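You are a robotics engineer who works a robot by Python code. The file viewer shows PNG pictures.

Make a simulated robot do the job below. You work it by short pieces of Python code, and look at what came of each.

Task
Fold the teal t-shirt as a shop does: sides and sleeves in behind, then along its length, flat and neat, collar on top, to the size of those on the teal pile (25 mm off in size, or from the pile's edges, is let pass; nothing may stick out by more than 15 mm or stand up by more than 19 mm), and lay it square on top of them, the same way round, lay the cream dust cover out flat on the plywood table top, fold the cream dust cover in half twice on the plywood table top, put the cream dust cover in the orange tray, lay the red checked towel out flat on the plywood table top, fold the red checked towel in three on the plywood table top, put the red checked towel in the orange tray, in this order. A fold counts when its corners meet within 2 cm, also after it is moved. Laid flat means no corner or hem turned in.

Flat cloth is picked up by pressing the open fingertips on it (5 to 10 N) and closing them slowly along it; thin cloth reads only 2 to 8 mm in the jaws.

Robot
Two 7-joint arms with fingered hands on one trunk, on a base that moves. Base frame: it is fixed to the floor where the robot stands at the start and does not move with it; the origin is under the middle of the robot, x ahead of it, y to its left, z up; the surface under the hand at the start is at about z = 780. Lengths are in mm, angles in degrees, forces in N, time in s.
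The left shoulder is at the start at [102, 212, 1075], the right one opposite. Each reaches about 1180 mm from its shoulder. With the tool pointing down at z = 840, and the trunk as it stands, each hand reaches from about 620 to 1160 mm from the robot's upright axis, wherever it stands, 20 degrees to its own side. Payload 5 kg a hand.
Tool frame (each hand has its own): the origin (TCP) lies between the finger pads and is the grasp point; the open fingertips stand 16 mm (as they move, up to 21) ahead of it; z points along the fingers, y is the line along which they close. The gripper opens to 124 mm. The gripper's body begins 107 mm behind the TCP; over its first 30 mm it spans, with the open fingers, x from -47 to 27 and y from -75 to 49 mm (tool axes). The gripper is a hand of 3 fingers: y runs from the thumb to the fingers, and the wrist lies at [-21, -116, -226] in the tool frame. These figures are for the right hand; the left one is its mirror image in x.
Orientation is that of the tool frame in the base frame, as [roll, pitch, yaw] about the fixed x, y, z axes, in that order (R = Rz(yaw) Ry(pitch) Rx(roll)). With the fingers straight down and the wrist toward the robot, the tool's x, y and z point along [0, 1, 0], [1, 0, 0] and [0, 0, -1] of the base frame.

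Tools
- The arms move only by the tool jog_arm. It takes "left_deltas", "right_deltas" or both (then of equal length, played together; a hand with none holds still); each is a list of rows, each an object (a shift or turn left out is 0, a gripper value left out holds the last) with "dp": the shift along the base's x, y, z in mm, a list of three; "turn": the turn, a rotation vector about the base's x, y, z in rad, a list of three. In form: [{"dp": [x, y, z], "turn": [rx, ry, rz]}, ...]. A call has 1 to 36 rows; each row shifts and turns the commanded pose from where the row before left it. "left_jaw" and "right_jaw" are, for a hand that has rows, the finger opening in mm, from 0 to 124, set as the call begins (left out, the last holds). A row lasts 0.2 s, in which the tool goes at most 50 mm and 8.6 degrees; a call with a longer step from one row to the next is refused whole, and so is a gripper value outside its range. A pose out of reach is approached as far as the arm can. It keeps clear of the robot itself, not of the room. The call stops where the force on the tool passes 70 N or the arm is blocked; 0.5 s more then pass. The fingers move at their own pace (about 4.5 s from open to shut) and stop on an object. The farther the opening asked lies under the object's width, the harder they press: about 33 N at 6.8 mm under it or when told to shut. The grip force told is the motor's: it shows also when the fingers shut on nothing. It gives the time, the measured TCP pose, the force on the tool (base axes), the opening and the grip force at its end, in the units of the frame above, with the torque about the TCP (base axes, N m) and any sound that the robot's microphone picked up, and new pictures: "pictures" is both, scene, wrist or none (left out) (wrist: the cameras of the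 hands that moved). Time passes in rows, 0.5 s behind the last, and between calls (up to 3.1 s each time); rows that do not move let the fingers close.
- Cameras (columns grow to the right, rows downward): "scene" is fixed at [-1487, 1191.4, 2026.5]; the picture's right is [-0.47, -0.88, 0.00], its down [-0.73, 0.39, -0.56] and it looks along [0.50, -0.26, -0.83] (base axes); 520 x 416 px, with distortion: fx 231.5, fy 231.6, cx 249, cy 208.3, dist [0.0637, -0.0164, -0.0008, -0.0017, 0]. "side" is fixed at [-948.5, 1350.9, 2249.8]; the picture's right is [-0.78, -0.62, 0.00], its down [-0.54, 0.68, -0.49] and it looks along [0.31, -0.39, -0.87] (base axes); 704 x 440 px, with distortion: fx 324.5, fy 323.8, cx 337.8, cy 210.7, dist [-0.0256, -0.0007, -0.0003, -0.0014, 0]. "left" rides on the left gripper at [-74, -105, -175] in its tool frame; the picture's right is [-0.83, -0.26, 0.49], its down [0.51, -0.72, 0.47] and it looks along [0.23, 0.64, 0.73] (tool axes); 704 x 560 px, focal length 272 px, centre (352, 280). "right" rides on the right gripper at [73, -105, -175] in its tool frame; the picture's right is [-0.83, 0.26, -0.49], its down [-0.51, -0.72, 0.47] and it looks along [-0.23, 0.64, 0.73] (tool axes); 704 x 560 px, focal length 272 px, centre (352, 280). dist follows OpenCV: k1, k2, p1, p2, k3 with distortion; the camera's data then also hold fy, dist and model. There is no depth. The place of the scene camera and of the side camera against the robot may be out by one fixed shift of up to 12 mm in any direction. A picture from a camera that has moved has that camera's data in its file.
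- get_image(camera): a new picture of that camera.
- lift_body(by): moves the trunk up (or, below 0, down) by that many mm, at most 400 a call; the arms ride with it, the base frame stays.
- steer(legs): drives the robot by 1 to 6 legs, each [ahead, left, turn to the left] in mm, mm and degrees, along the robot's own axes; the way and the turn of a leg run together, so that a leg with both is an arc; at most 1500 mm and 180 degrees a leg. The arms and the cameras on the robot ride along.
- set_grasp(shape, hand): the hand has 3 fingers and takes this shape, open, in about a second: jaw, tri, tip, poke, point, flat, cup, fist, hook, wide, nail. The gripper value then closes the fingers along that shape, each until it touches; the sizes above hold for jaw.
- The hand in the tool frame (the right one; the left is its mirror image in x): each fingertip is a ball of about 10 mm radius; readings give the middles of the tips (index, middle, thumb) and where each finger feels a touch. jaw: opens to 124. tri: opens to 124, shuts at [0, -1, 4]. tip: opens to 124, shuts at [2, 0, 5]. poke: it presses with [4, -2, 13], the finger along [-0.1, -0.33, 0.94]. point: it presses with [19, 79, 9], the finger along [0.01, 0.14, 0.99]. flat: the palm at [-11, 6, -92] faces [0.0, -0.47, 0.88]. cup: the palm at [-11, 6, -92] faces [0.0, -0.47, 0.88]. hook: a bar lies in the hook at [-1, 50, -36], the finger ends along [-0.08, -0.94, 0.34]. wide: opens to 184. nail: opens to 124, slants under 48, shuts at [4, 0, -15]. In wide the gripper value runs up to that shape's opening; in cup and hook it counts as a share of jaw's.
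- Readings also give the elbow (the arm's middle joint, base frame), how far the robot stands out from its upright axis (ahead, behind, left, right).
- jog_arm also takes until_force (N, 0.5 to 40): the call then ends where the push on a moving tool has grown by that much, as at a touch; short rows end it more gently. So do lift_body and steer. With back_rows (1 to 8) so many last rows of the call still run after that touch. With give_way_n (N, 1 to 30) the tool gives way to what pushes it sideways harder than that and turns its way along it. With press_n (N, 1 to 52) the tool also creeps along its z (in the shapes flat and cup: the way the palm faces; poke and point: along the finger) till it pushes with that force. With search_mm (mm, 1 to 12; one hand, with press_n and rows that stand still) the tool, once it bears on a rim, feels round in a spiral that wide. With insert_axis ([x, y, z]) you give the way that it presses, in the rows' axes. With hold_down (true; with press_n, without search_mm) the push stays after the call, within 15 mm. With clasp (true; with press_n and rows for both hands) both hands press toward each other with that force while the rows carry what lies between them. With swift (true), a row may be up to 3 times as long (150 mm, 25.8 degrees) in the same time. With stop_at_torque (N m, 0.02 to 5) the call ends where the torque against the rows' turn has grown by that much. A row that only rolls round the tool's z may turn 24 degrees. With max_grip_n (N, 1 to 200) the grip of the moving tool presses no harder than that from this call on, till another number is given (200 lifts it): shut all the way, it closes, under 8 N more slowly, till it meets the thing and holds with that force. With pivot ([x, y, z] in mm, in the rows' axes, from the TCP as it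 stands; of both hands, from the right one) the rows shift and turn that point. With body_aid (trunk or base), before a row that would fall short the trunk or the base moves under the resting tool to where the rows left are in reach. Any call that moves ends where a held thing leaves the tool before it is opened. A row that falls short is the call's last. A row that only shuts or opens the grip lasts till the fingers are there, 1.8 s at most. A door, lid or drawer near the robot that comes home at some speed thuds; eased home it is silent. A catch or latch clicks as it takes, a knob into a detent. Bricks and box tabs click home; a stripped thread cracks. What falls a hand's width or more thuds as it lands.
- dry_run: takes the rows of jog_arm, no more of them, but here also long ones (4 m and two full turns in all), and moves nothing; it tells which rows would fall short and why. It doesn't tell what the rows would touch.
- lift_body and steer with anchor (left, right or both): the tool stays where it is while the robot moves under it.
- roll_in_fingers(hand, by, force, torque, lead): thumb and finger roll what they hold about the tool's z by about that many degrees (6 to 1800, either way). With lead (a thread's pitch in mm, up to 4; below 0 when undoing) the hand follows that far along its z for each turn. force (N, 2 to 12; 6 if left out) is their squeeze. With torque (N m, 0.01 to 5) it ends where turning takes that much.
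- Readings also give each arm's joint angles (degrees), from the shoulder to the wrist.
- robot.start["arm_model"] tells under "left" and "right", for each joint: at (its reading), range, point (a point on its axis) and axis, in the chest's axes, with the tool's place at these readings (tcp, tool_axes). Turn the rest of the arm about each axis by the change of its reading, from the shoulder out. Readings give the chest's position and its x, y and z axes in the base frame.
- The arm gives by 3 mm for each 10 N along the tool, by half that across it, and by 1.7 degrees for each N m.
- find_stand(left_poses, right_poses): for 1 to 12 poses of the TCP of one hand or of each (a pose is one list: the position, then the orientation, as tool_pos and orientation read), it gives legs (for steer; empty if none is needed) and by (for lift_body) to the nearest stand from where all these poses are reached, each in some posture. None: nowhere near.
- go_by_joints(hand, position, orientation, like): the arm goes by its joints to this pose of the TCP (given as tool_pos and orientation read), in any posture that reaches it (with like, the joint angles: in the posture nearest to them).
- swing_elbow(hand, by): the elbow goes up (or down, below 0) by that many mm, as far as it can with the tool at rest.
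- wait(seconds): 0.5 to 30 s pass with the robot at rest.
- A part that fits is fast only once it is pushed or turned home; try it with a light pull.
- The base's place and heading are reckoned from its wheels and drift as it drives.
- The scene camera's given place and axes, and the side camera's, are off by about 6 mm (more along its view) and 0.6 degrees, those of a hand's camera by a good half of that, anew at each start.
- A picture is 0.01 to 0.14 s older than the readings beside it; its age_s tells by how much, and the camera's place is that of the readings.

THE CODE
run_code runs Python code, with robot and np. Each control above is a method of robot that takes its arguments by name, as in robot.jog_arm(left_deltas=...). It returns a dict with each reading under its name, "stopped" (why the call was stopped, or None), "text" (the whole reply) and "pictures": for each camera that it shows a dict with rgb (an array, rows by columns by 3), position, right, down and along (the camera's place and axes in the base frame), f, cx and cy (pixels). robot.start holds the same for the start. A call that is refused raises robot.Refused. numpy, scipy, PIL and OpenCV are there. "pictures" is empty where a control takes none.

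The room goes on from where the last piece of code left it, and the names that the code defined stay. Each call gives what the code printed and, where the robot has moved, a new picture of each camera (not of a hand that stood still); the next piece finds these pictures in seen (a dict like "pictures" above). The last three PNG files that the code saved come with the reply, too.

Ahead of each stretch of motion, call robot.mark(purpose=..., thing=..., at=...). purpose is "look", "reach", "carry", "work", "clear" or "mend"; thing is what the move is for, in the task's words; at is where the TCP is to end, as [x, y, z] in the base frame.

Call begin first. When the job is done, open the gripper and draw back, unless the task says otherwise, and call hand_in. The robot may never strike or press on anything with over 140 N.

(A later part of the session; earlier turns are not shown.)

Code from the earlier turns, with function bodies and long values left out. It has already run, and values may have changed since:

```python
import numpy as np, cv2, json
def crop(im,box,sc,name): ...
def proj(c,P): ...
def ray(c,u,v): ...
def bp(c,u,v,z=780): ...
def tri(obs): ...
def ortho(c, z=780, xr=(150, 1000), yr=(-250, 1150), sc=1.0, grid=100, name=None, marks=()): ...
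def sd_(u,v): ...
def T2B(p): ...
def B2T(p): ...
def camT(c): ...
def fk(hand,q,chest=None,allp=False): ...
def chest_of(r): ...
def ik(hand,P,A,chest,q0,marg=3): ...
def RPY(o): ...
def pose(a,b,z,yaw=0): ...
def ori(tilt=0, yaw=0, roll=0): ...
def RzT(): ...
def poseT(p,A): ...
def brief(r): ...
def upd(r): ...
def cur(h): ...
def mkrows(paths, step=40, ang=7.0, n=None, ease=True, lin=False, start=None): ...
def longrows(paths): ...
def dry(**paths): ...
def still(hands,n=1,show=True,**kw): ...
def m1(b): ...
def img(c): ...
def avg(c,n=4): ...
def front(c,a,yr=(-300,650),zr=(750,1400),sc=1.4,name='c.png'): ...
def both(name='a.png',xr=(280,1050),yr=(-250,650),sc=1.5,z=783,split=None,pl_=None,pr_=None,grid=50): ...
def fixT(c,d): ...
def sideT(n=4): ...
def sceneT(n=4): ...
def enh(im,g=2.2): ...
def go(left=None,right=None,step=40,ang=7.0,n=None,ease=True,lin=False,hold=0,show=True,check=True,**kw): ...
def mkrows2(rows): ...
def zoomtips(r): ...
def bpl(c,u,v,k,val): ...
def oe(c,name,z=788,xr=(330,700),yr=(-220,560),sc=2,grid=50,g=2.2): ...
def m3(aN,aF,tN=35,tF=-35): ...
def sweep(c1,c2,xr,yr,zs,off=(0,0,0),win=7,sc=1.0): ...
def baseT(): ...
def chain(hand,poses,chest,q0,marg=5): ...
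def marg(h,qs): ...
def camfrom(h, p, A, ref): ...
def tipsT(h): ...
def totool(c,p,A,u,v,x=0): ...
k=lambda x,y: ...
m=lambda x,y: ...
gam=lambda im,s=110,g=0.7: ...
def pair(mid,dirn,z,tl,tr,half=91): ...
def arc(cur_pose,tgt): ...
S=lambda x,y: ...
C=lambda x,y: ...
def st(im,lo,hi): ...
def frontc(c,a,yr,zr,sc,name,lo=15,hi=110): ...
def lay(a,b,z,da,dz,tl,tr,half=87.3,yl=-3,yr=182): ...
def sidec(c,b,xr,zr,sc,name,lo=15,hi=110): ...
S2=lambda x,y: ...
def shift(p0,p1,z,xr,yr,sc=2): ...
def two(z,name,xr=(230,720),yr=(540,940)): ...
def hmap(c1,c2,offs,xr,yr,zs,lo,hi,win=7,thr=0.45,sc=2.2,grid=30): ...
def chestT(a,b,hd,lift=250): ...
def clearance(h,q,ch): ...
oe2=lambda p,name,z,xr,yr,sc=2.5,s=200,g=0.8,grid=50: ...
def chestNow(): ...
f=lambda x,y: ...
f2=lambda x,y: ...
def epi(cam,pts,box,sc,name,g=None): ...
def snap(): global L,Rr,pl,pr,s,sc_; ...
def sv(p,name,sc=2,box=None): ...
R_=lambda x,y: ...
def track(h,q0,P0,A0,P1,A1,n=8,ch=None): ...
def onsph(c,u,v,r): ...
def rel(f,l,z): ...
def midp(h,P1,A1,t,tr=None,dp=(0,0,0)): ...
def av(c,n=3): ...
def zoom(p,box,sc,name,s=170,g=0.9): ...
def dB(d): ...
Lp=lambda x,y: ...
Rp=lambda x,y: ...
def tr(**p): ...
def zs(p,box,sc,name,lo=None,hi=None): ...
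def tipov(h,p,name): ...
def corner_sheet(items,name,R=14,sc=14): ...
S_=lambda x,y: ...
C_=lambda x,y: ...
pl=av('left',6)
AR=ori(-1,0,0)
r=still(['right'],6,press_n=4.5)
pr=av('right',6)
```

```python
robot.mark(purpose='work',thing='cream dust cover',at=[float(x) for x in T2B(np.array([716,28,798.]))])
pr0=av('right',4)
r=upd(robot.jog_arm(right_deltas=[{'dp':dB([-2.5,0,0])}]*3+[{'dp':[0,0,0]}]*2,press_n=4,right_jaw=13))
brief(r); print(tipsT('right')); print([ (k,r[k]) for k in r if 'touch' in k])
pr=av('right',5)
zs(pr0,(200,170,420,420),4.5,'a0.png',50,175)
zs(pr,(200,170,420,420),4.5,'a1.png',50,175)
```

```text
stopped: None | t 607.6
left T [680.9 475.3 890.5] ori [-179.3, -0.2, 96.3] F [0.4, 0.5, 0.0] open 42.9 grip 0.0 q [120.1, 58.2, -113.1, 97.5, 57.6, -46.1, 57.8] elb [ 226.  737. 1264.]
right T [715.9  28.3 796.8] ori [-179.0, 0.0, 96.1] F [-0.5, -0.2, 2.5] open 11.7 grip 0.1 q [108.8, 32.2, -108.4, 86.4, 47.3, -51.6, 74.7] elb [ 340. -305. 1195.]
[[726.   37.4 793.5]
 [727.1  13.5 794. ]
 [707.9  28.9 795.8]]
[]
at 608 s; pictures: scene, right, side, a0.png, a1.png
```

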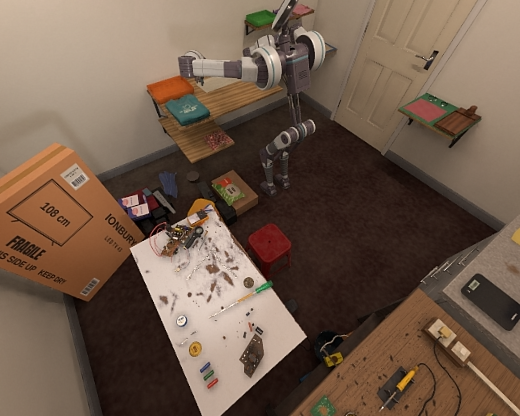

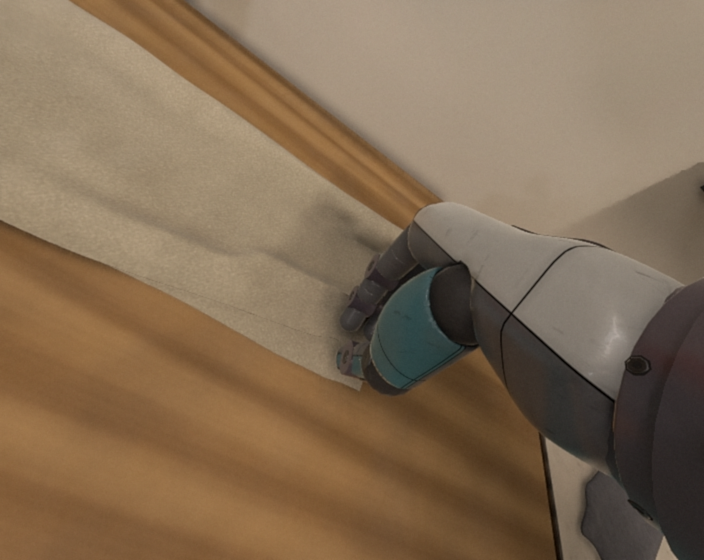

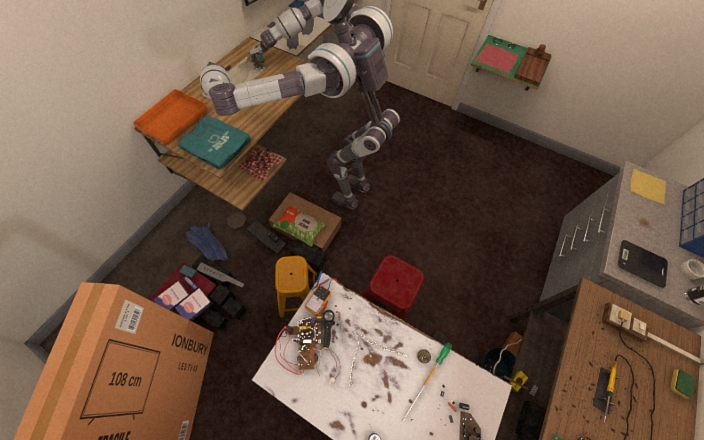

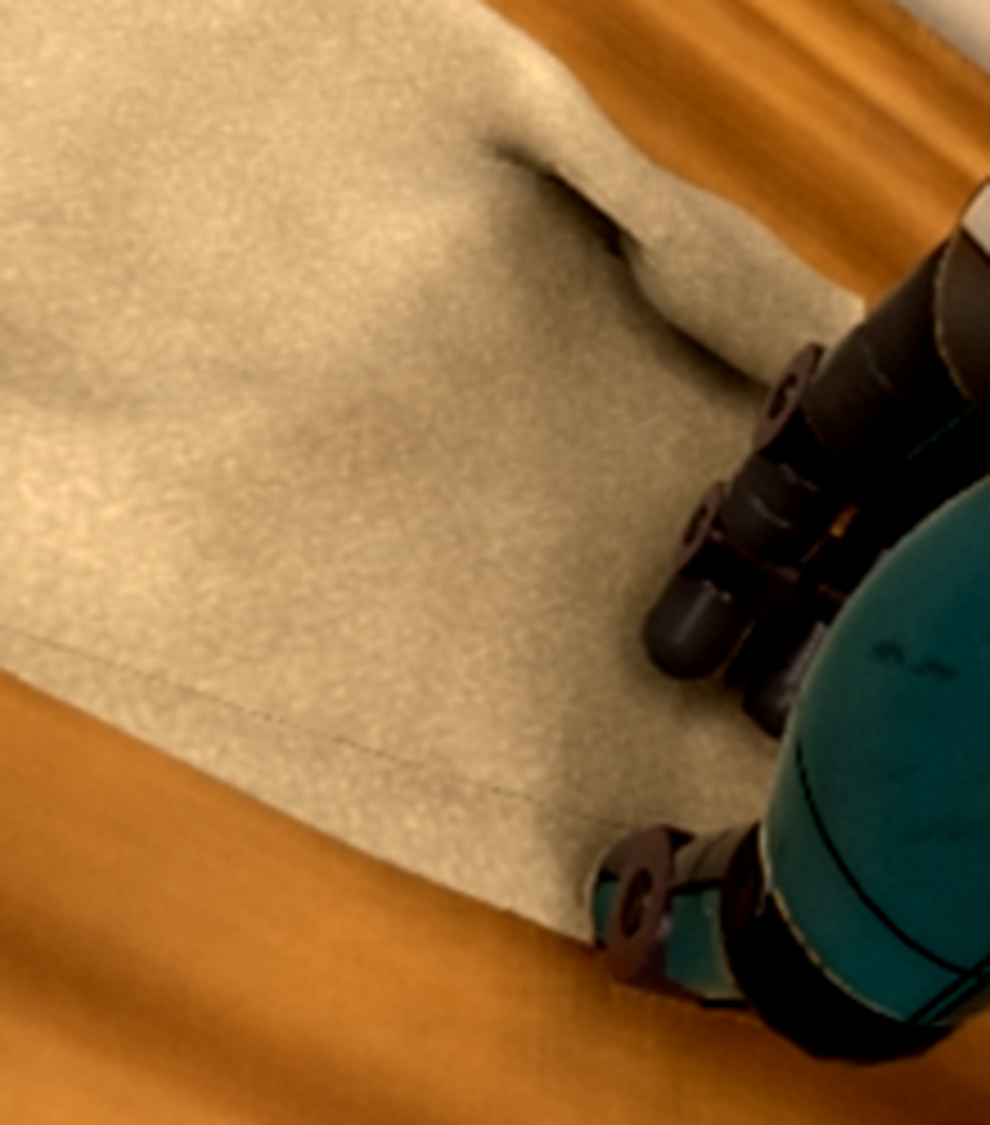

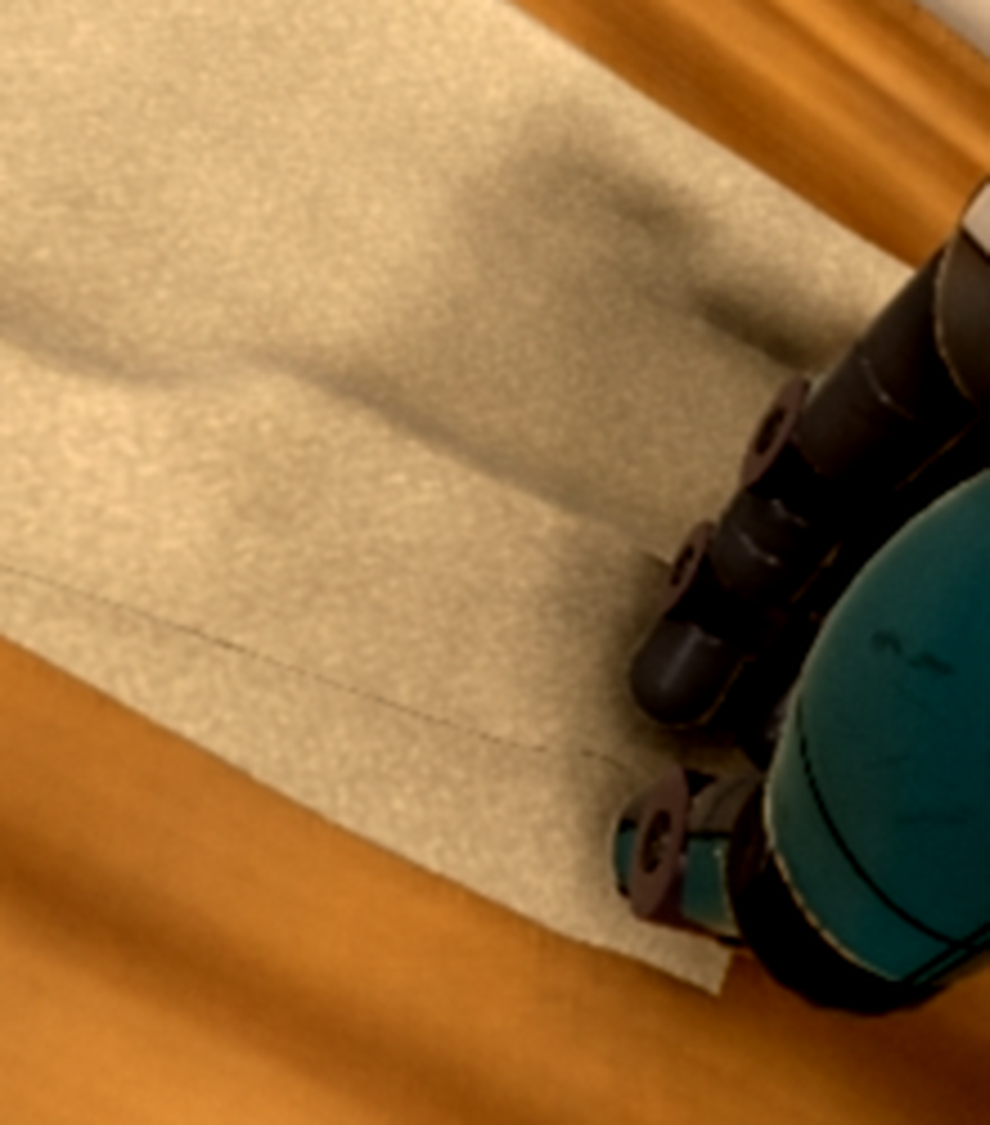

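```python
def oe3(p,name,z,xr,yr,sc=4,lo=50,hi=175,grid=25):
    a=np.clip(255*(np.asarray(p['rgb']).astype(float)-lo)/(hi-lo),0,255).astype(np.uint8)
    return ortho({**camT(p),'rgb':a},z=z,xr=xr,yr=yr,sc=sc,grid=grid,name=name)
oe3(pr0,'o0.png',784,(650,900),(-30,270))
oe3(pr,'o1.png',784,(650,900),(-30,270))
pl=av('left',4)
zs(pl,(500,0,704,280),4.5,'l.png',50,190)
print(r['text'])
```

```text
clock: 607.6
left_tool_pos: [624.6, 547.1, 890.5]
left_orientation: [-179.3, -0.2, 96.3]
left_ft_force: [0.4, 0.5, 0.0]
left_mean force: [0.41, 0.42, 0.36]
left_wrist_torque: [-0.06, 0.06, -0.05]
left_opening: 42.9
left_grasp_force: 0.0
left_shape: jaw
left_fingertips: [[-7.7, 30.7, 5.2], [15.8, 31.8, 4.7], [-0.3, -32.7, 2.5]]
left_joint angles: [120.1, 58.2, -113.1, 97.5, 57.6, -46.1, 57.8]
left_elbow: [143.9, 756.9, 1264.1]
right_tool_pos: [708.5, 106.7, 796.8]
right_orientation: [-179.0, 0.0, 96.1]
right_ft_force: [-0.5, -0.2, 2.5]
right_mean force: [0.55, -0.11, 2.48]
right_wrist_torque: [-0.01, 0.04, 0.02]
right_opening: 11.7
right_grasp_force: 0.1
right_shape: jaw
right_fingertips: [[9.1, 10.1, 3.1], [-14.8, 11.3, 2.6], [0.6, -8.0, 1.1]]
right_joint angles: [108.8, 32.2, -108.4, 86.4, 47.3, -51.6, 74.7]
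right_elbow: [371.0, -266.1, 1195.1]
right joints allow a turn about the tool's z of: [140.0, -30.0]
trunk travel left (down, up): [-449.0, 115.0]
robot x, y, heading: [-150.9, 127.7, 5.0]
stands out: [920.0, 260.0, 690.0, 530.0]
chest position: [-101.6, 133.1, 1265.2]
chest axes: [[0.8978, 0.0769, -0.4336], [-0.0854, 0.9963, 0.0], [0.432, 0.037, 0.9011]]
stops so far: 1
at 608 s; pictures: o0.png, o1.png, l.png
```

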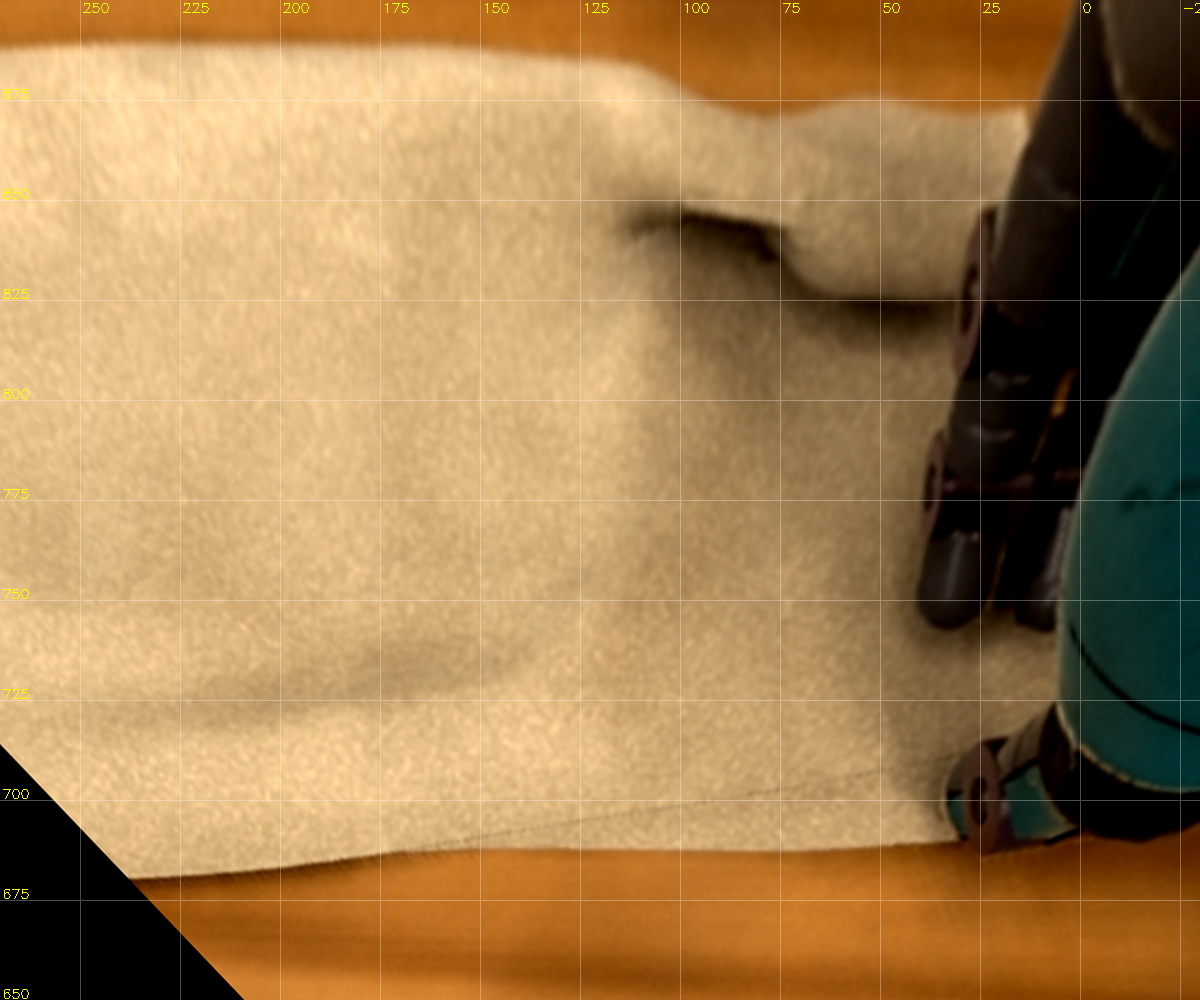

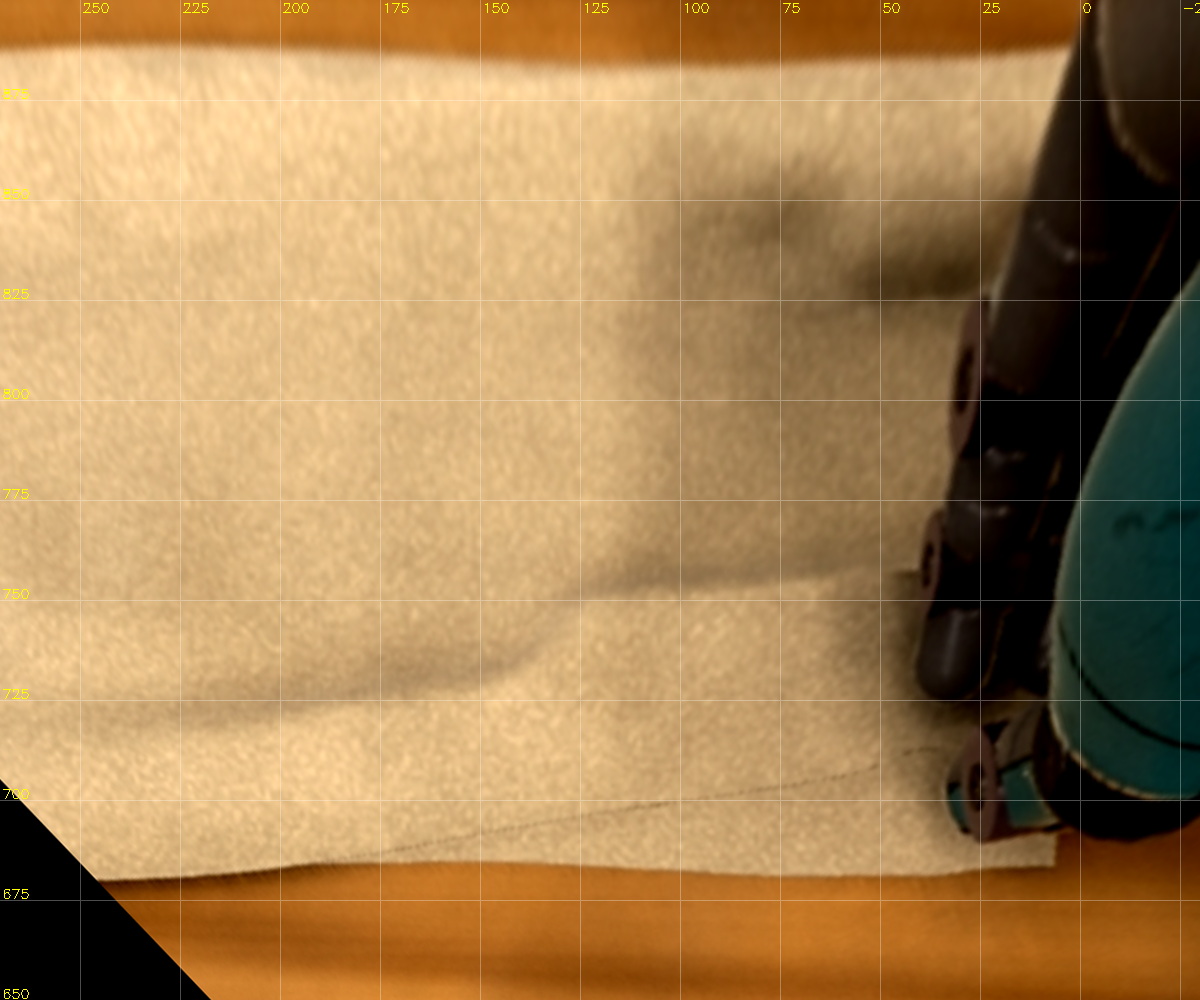

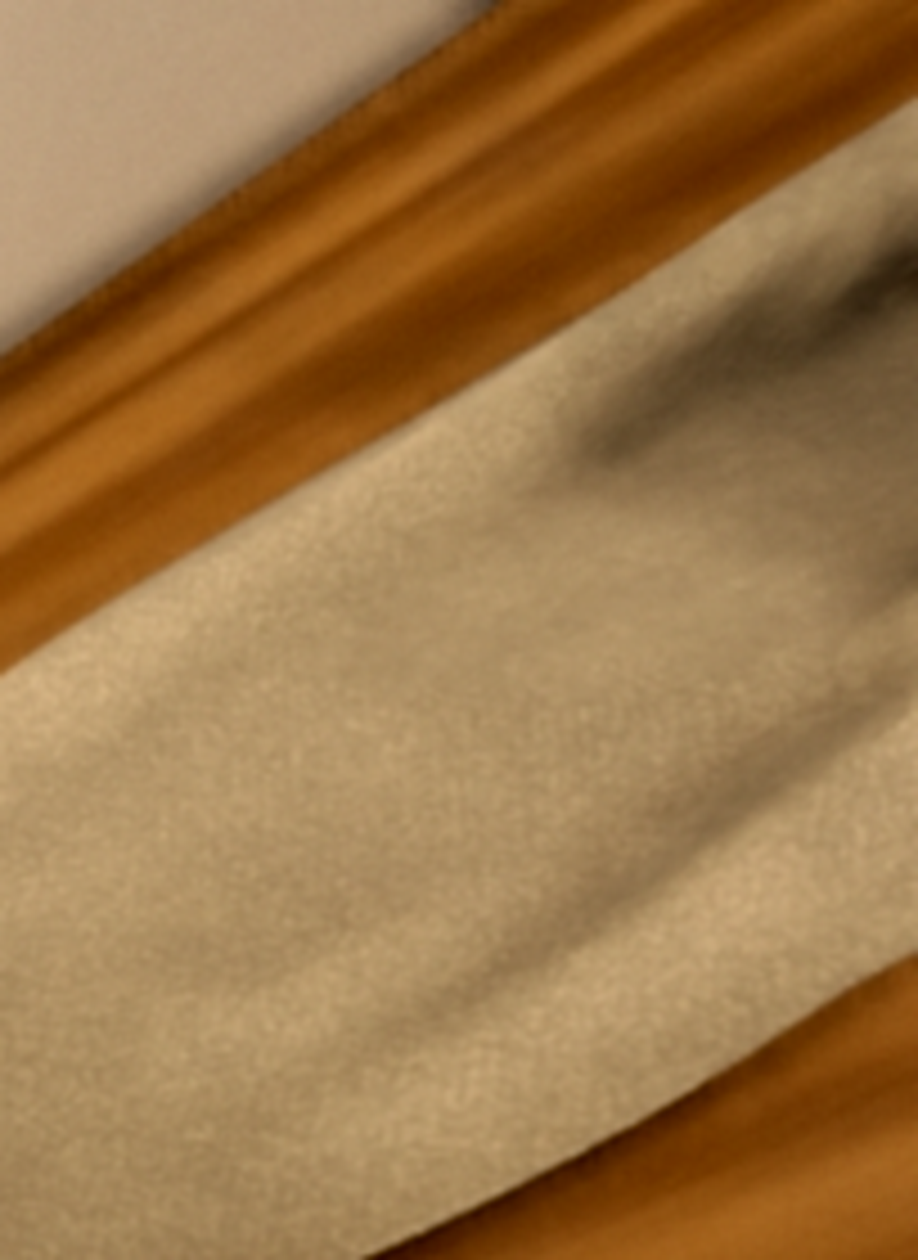

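```python
for yaw in (-90,-75,-60):
    print(yaw, tr(left=[((790,260,880),ori(0,yaw/2)),((860,60,835),ori(0,yaw))]))
```

```text
-90 left hand would fall short: row 15, 16, 17, 18 (row 15: the arm is stretched; short by 6.0 mm and 1.0 degrees; the last pose is in reach with the trunk moved by -250.0 mm; with body_aid the robot look
-75 left hand would fall short: row 16, 17, 18 (row 16: the arm is stretched; short by 4.0 mm and 1.0 degrees; the last pose is in reach with the trunk moved by -100.0 mm; with body_aid the robot looks fo
-60 every row is in reach
at 608 s; pictures: scene, side
```

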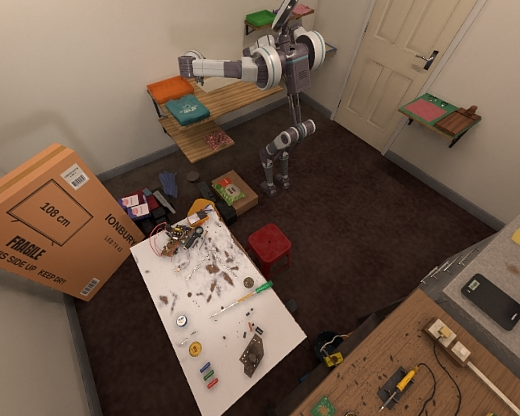

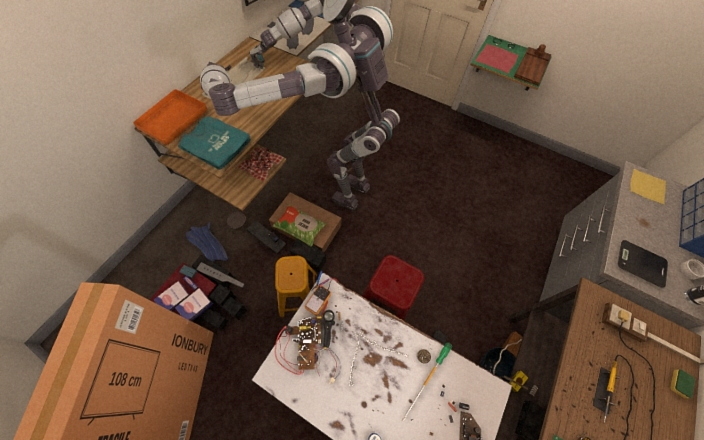

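```python
print(tr(left=[((790,260,880),ori(0,-30)),((856,62,835),ori(-1,-62)),((858,55,796),ori(-1,-62))]))
robot.mark(purpose='reach',thing='cream dust cover',at=[float(x) for x in T2B(np.array([856,55,798.]))])
go(left=[((790,260,885),ori(0,-32)),((852,85,850),ori(-1,-62))],left_jaw=22)
pl=av('left',4); pr=av('right',3)
sv(pl,'l.png',2,(0,0,704,560))
oe3(pl,'o1.png',784,(650,920),(-30,270),lo=40,hi=190)
```

```text
left hand would fall short: row 17, 18, 19 (row 17: the arm is stretched; short by 5.0 mm and 1.0 degrees; the last pose is in reach with the trunk moved by -50.0 mm; with body_aid the robot looks for
stopped: None | t 611.7
left T [852.1  83.9 849.6] ori [-178.9, 0.2, 34.4] F [0.2, 0.5, 0.3] open 22.5 grip 0.0 q [103.7, 2.6, -87.2, 23.9, 110.4, -53.9, -50.1] elb [ 406.  329. 1158.]
right T [716.8  28.3 798.7] ori [-179.2, -0.1, 96.1] F [0.9, 0.4, 3.6] open 13.5 grip 0.1 q [108.9, 32.2, -108.3, 86.4, 47.3, -51.6, 74.8] elb [ 340. -305. 1195.]
at 612 s; pictures: scene, left, side, l.png, o1.png
```

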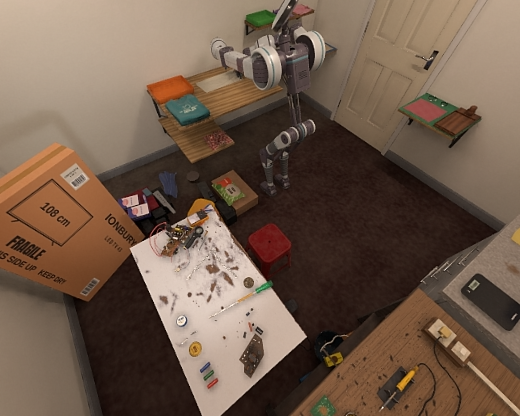

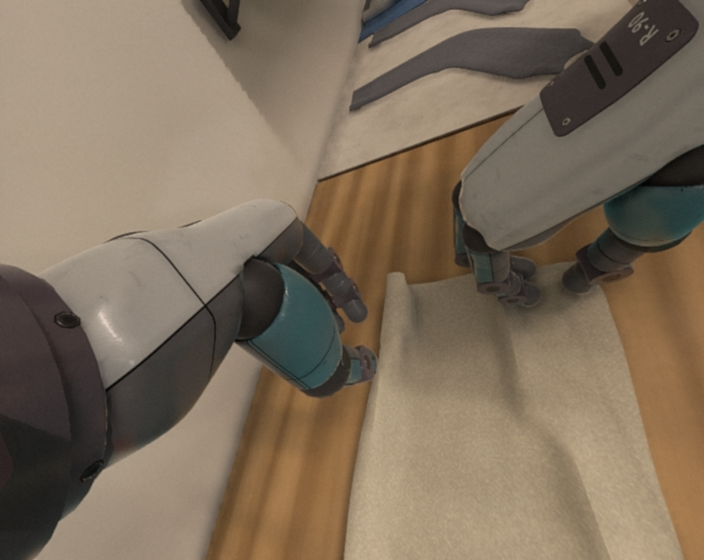

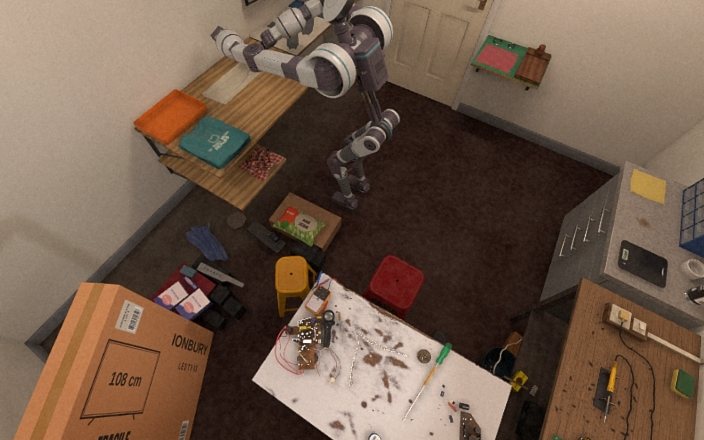

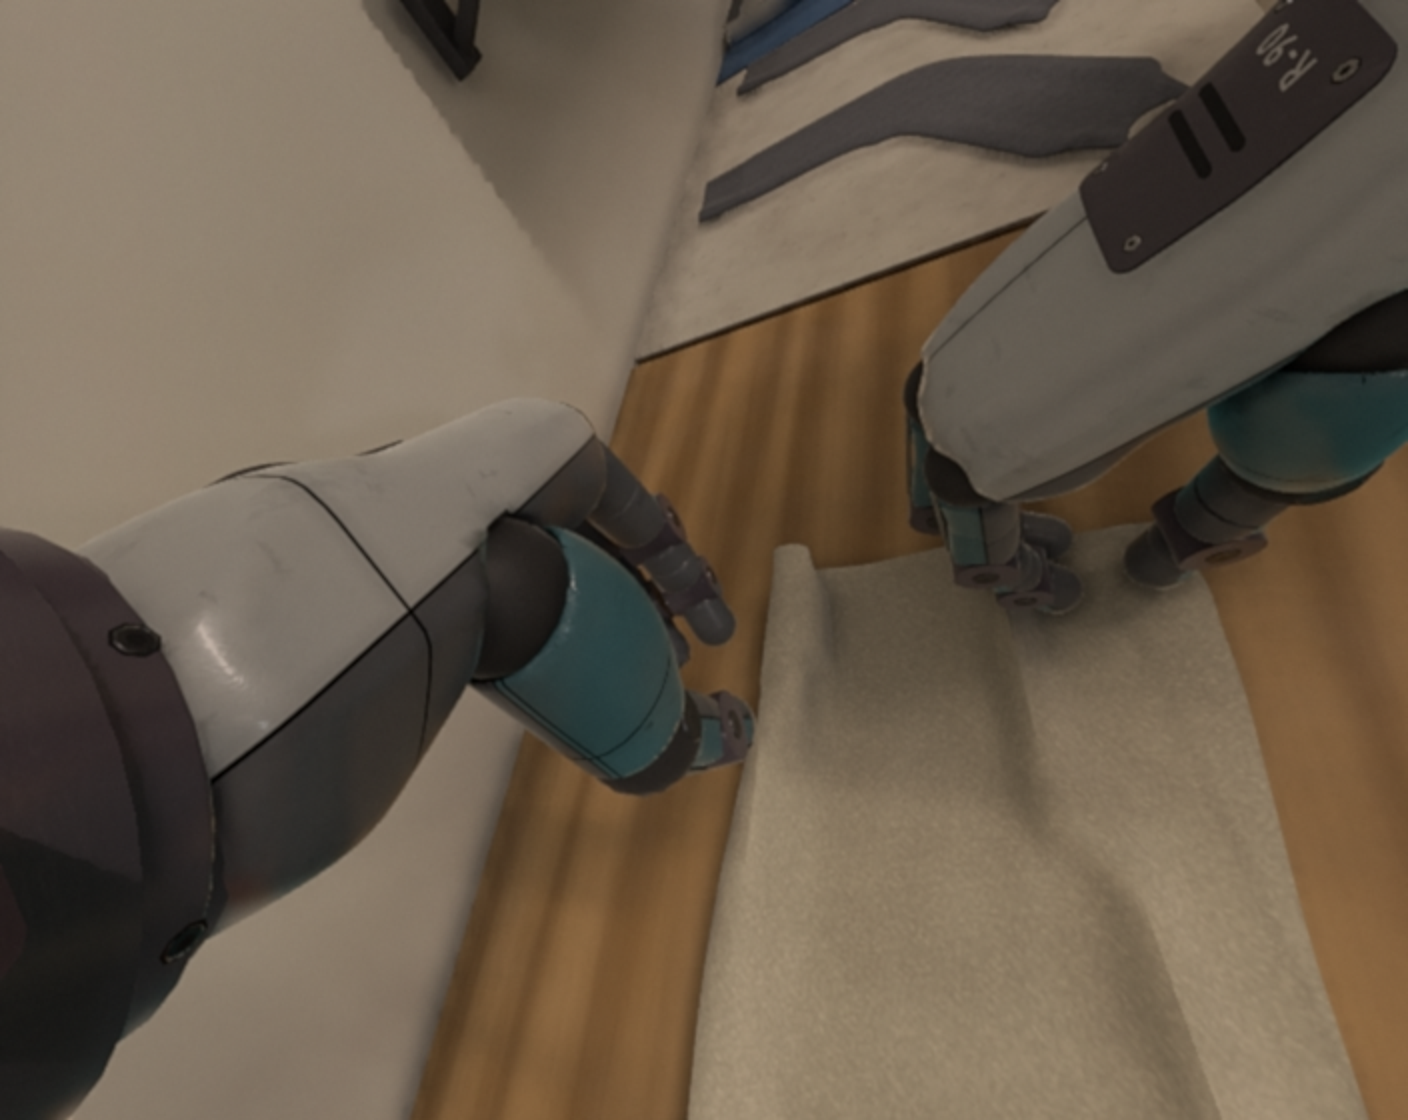

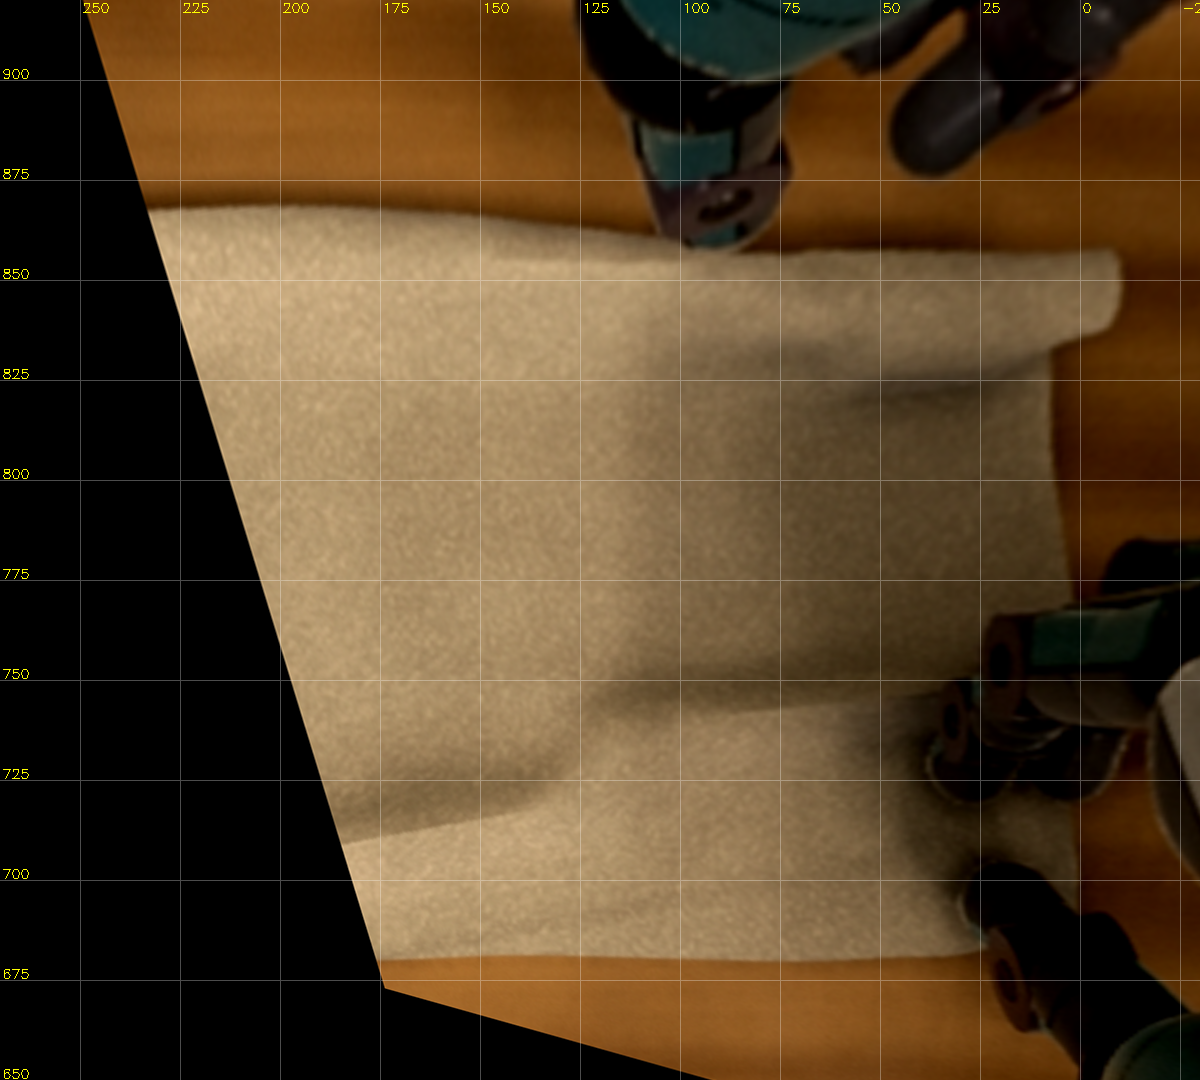

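```python
print(tr(left=[((840,54,825),ori(-1,-58)),((840,52,795),ori(-1,-58))]))
robot.mark(purpose='work',thing='cream dust cover',at=[float(x) for x in T2B(np.array([840,52,799.]))])
go(left=[((841,54,828),ori(-1,-58)),((841,52,805),ori(-1,-58))],step=20)
still(['left'],5,press_n=5)
print(tipsT('left'),tipsT('right'))
pl=av('left',4); pr=av('right',4)
oe3(pl,'o1.png',784,(650,920),(-30,270),lo=30,hi=180)
oe3(pr,'o2.png',784,(650,920),(-30,270),lo=40,hi=175)
```

```text
every row is in reach
stopped: None | t 613.5
left T [841.3  52.4 805.6] ori [-179.1, -0.1, 37.9] F [0.1, 0.8, 1.6] open 22.8 grip 0.1 q [101.6, 1.1, -91.1, 25.2, 110.0, -47.7, -44.3] elb [ 400.  317. 1138.]
right T [716.3  28.4 798.3] ori [-179.2, -0.1, 96.2] F [0.5, -0.5, 4.0] open 14.1 grip 0.1 q [109.0, 32.3, -108.3, 86.5, 47.3, -51.7, 74.7] elb [ 340. -305. 1195.]
stopped: None | t 615.0
left T [841.   52.  801.6] ori [-179.1, -0.1, 37.9] F [-0.4, 1.2, 2.2] open 22.2 grip 0.1 q [101.2, 0.6, -90.7, 24.3, 110.0, -47.8, -45.0] elb [ 400.  313. 1135.]
right T [715.9  28.3 798.5] ori [-179.2, -0.1, 96.2] F [-0.4, 0.4, 4.9] open 14.1 grip 0.1 q [109.0, 32.3, -108.3, 86.5, 47.4, -51.7, 74.7] elb [ 340. -305. 1195.]
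[[844.2  31.1 795.6]
 [865.7  43.1 796.4]
 [829.2  70.9 798.4]] [[732.4  36.  793.6]
 [731.8  12.1 793.4]
 [698.7  27.8 794.5]]
at 615 s; pictures: scene, left, side, o1.png, o2.png
```

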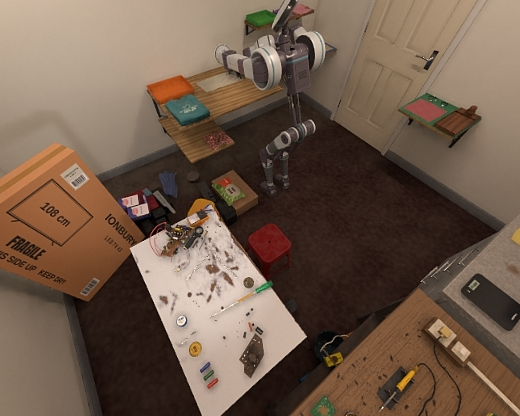

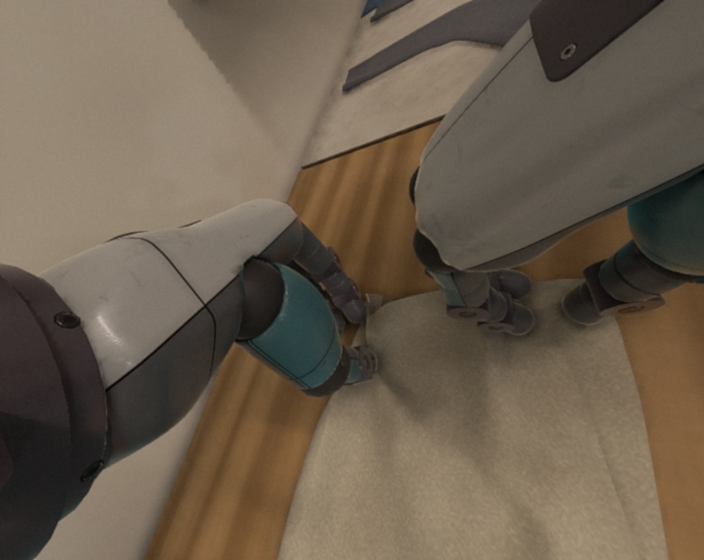

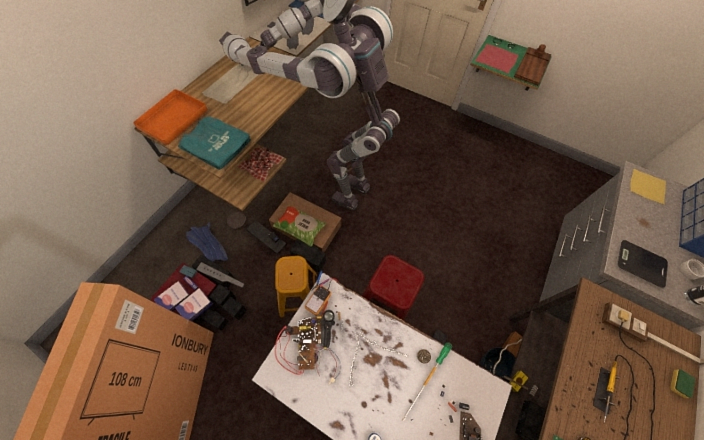

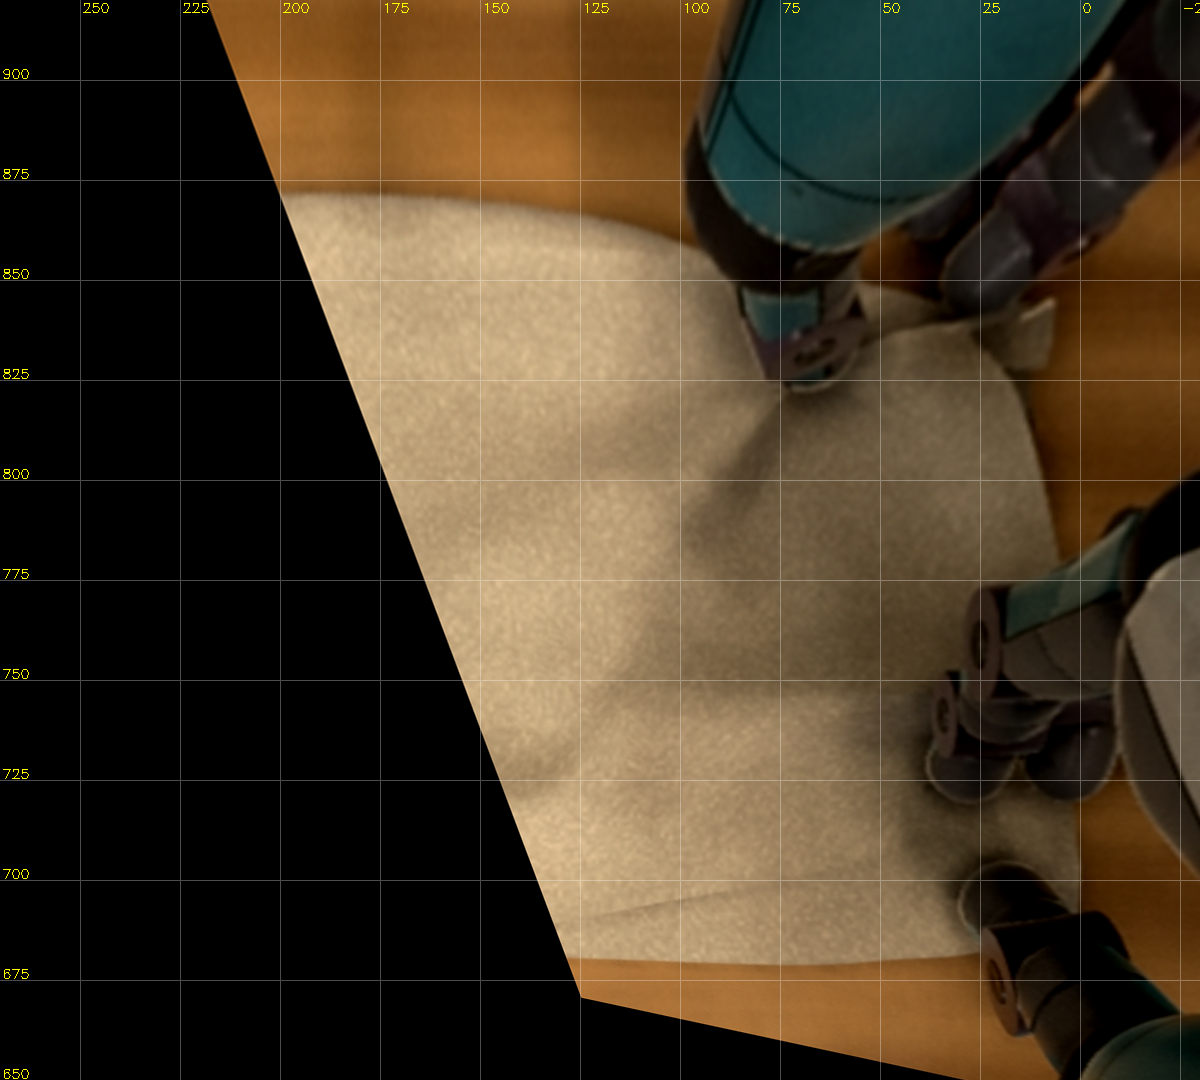

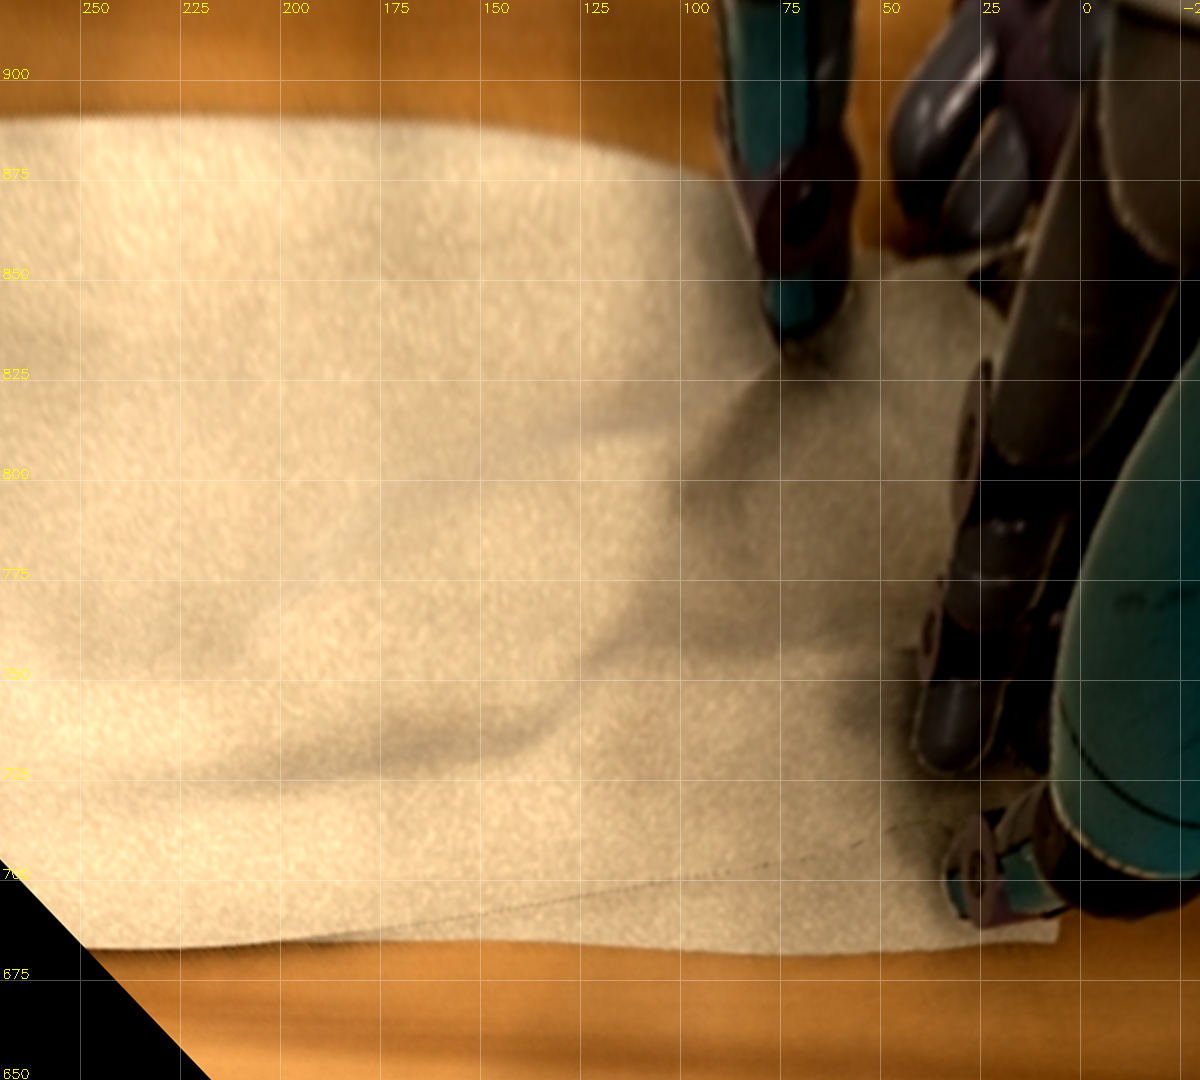

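```python
still(['left'],5,press_n=6)
robot.mark(purpose='work',thing='cream dust cover',at=[float(x) for x in T2B(np.array([702,28,798.]))])
r=upd(robot.jog_arm(right_deltas=[{'dp':dB([-3.5,0,0])}]*4,press_n=3))
brief(r); print(tipsT('left'),tipsT('right'))
pl=av('left',4); pr=av('right',5)
oe3(pl,'o1.png',784,(650,920),(-30,270),lo=30,hi=180)
oe3(pr,'o2.png',784,(650,920),(-30,270),lo=40,hi=175)
```

```text
stopped: None | t 616.4
left T [840.9  52.4 799.4] ori [-179.1, -0.1, 38.0] F [-0.6, 0.2, 5.1] open 23.1 grip 0.1 q [101.0, 0.5, -90.5, 23.9, 110.0, -47.7, -45.3] elb [ 398.  311. 1134.]
right T [715.9  28.2 798.8] ori [-179.2, -0.1, 96.1] F [0.0, -0.4, 3.9] open 13.8 grip 0.1 q [109.0, 32.3, -108.3, 86.5, 47.3, -51.7, 74.7] elb [ 340. -305. 1195.]
stopped: None | t 617.7
left T [841.   52.2 799.6] ori [-179.1, 0.0, 37.9] F [-1.1, -0.3, 6.0] open 21.3 grip 0.1 q [101.0, 0.5, -90.5, 24.0, 110.0, -47.7, -45.3] elb [ 399.  312. 1134.]
right T [701.9  27.7 799.2] ori [-179.1, -0.1, 96.1] F [0.8, 0.0, 1.1] open 13.2 grip 0.2 q [108.8, 33.4, -108.1, 89.1, 46.0, -52.9, 76.1] elb [ 335. -313. 1194.]
[[844.2  31.3 793.6]
 [865.7  43.3 794.4]
 [829.   71.1 795.9]] [[718.3  35.4 794.3]
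 [719.1  12.  793.9]
 [684.6  27.3 795.3]]
at 618 s; pictures: scene, right, side, o1.png, o2.png
```

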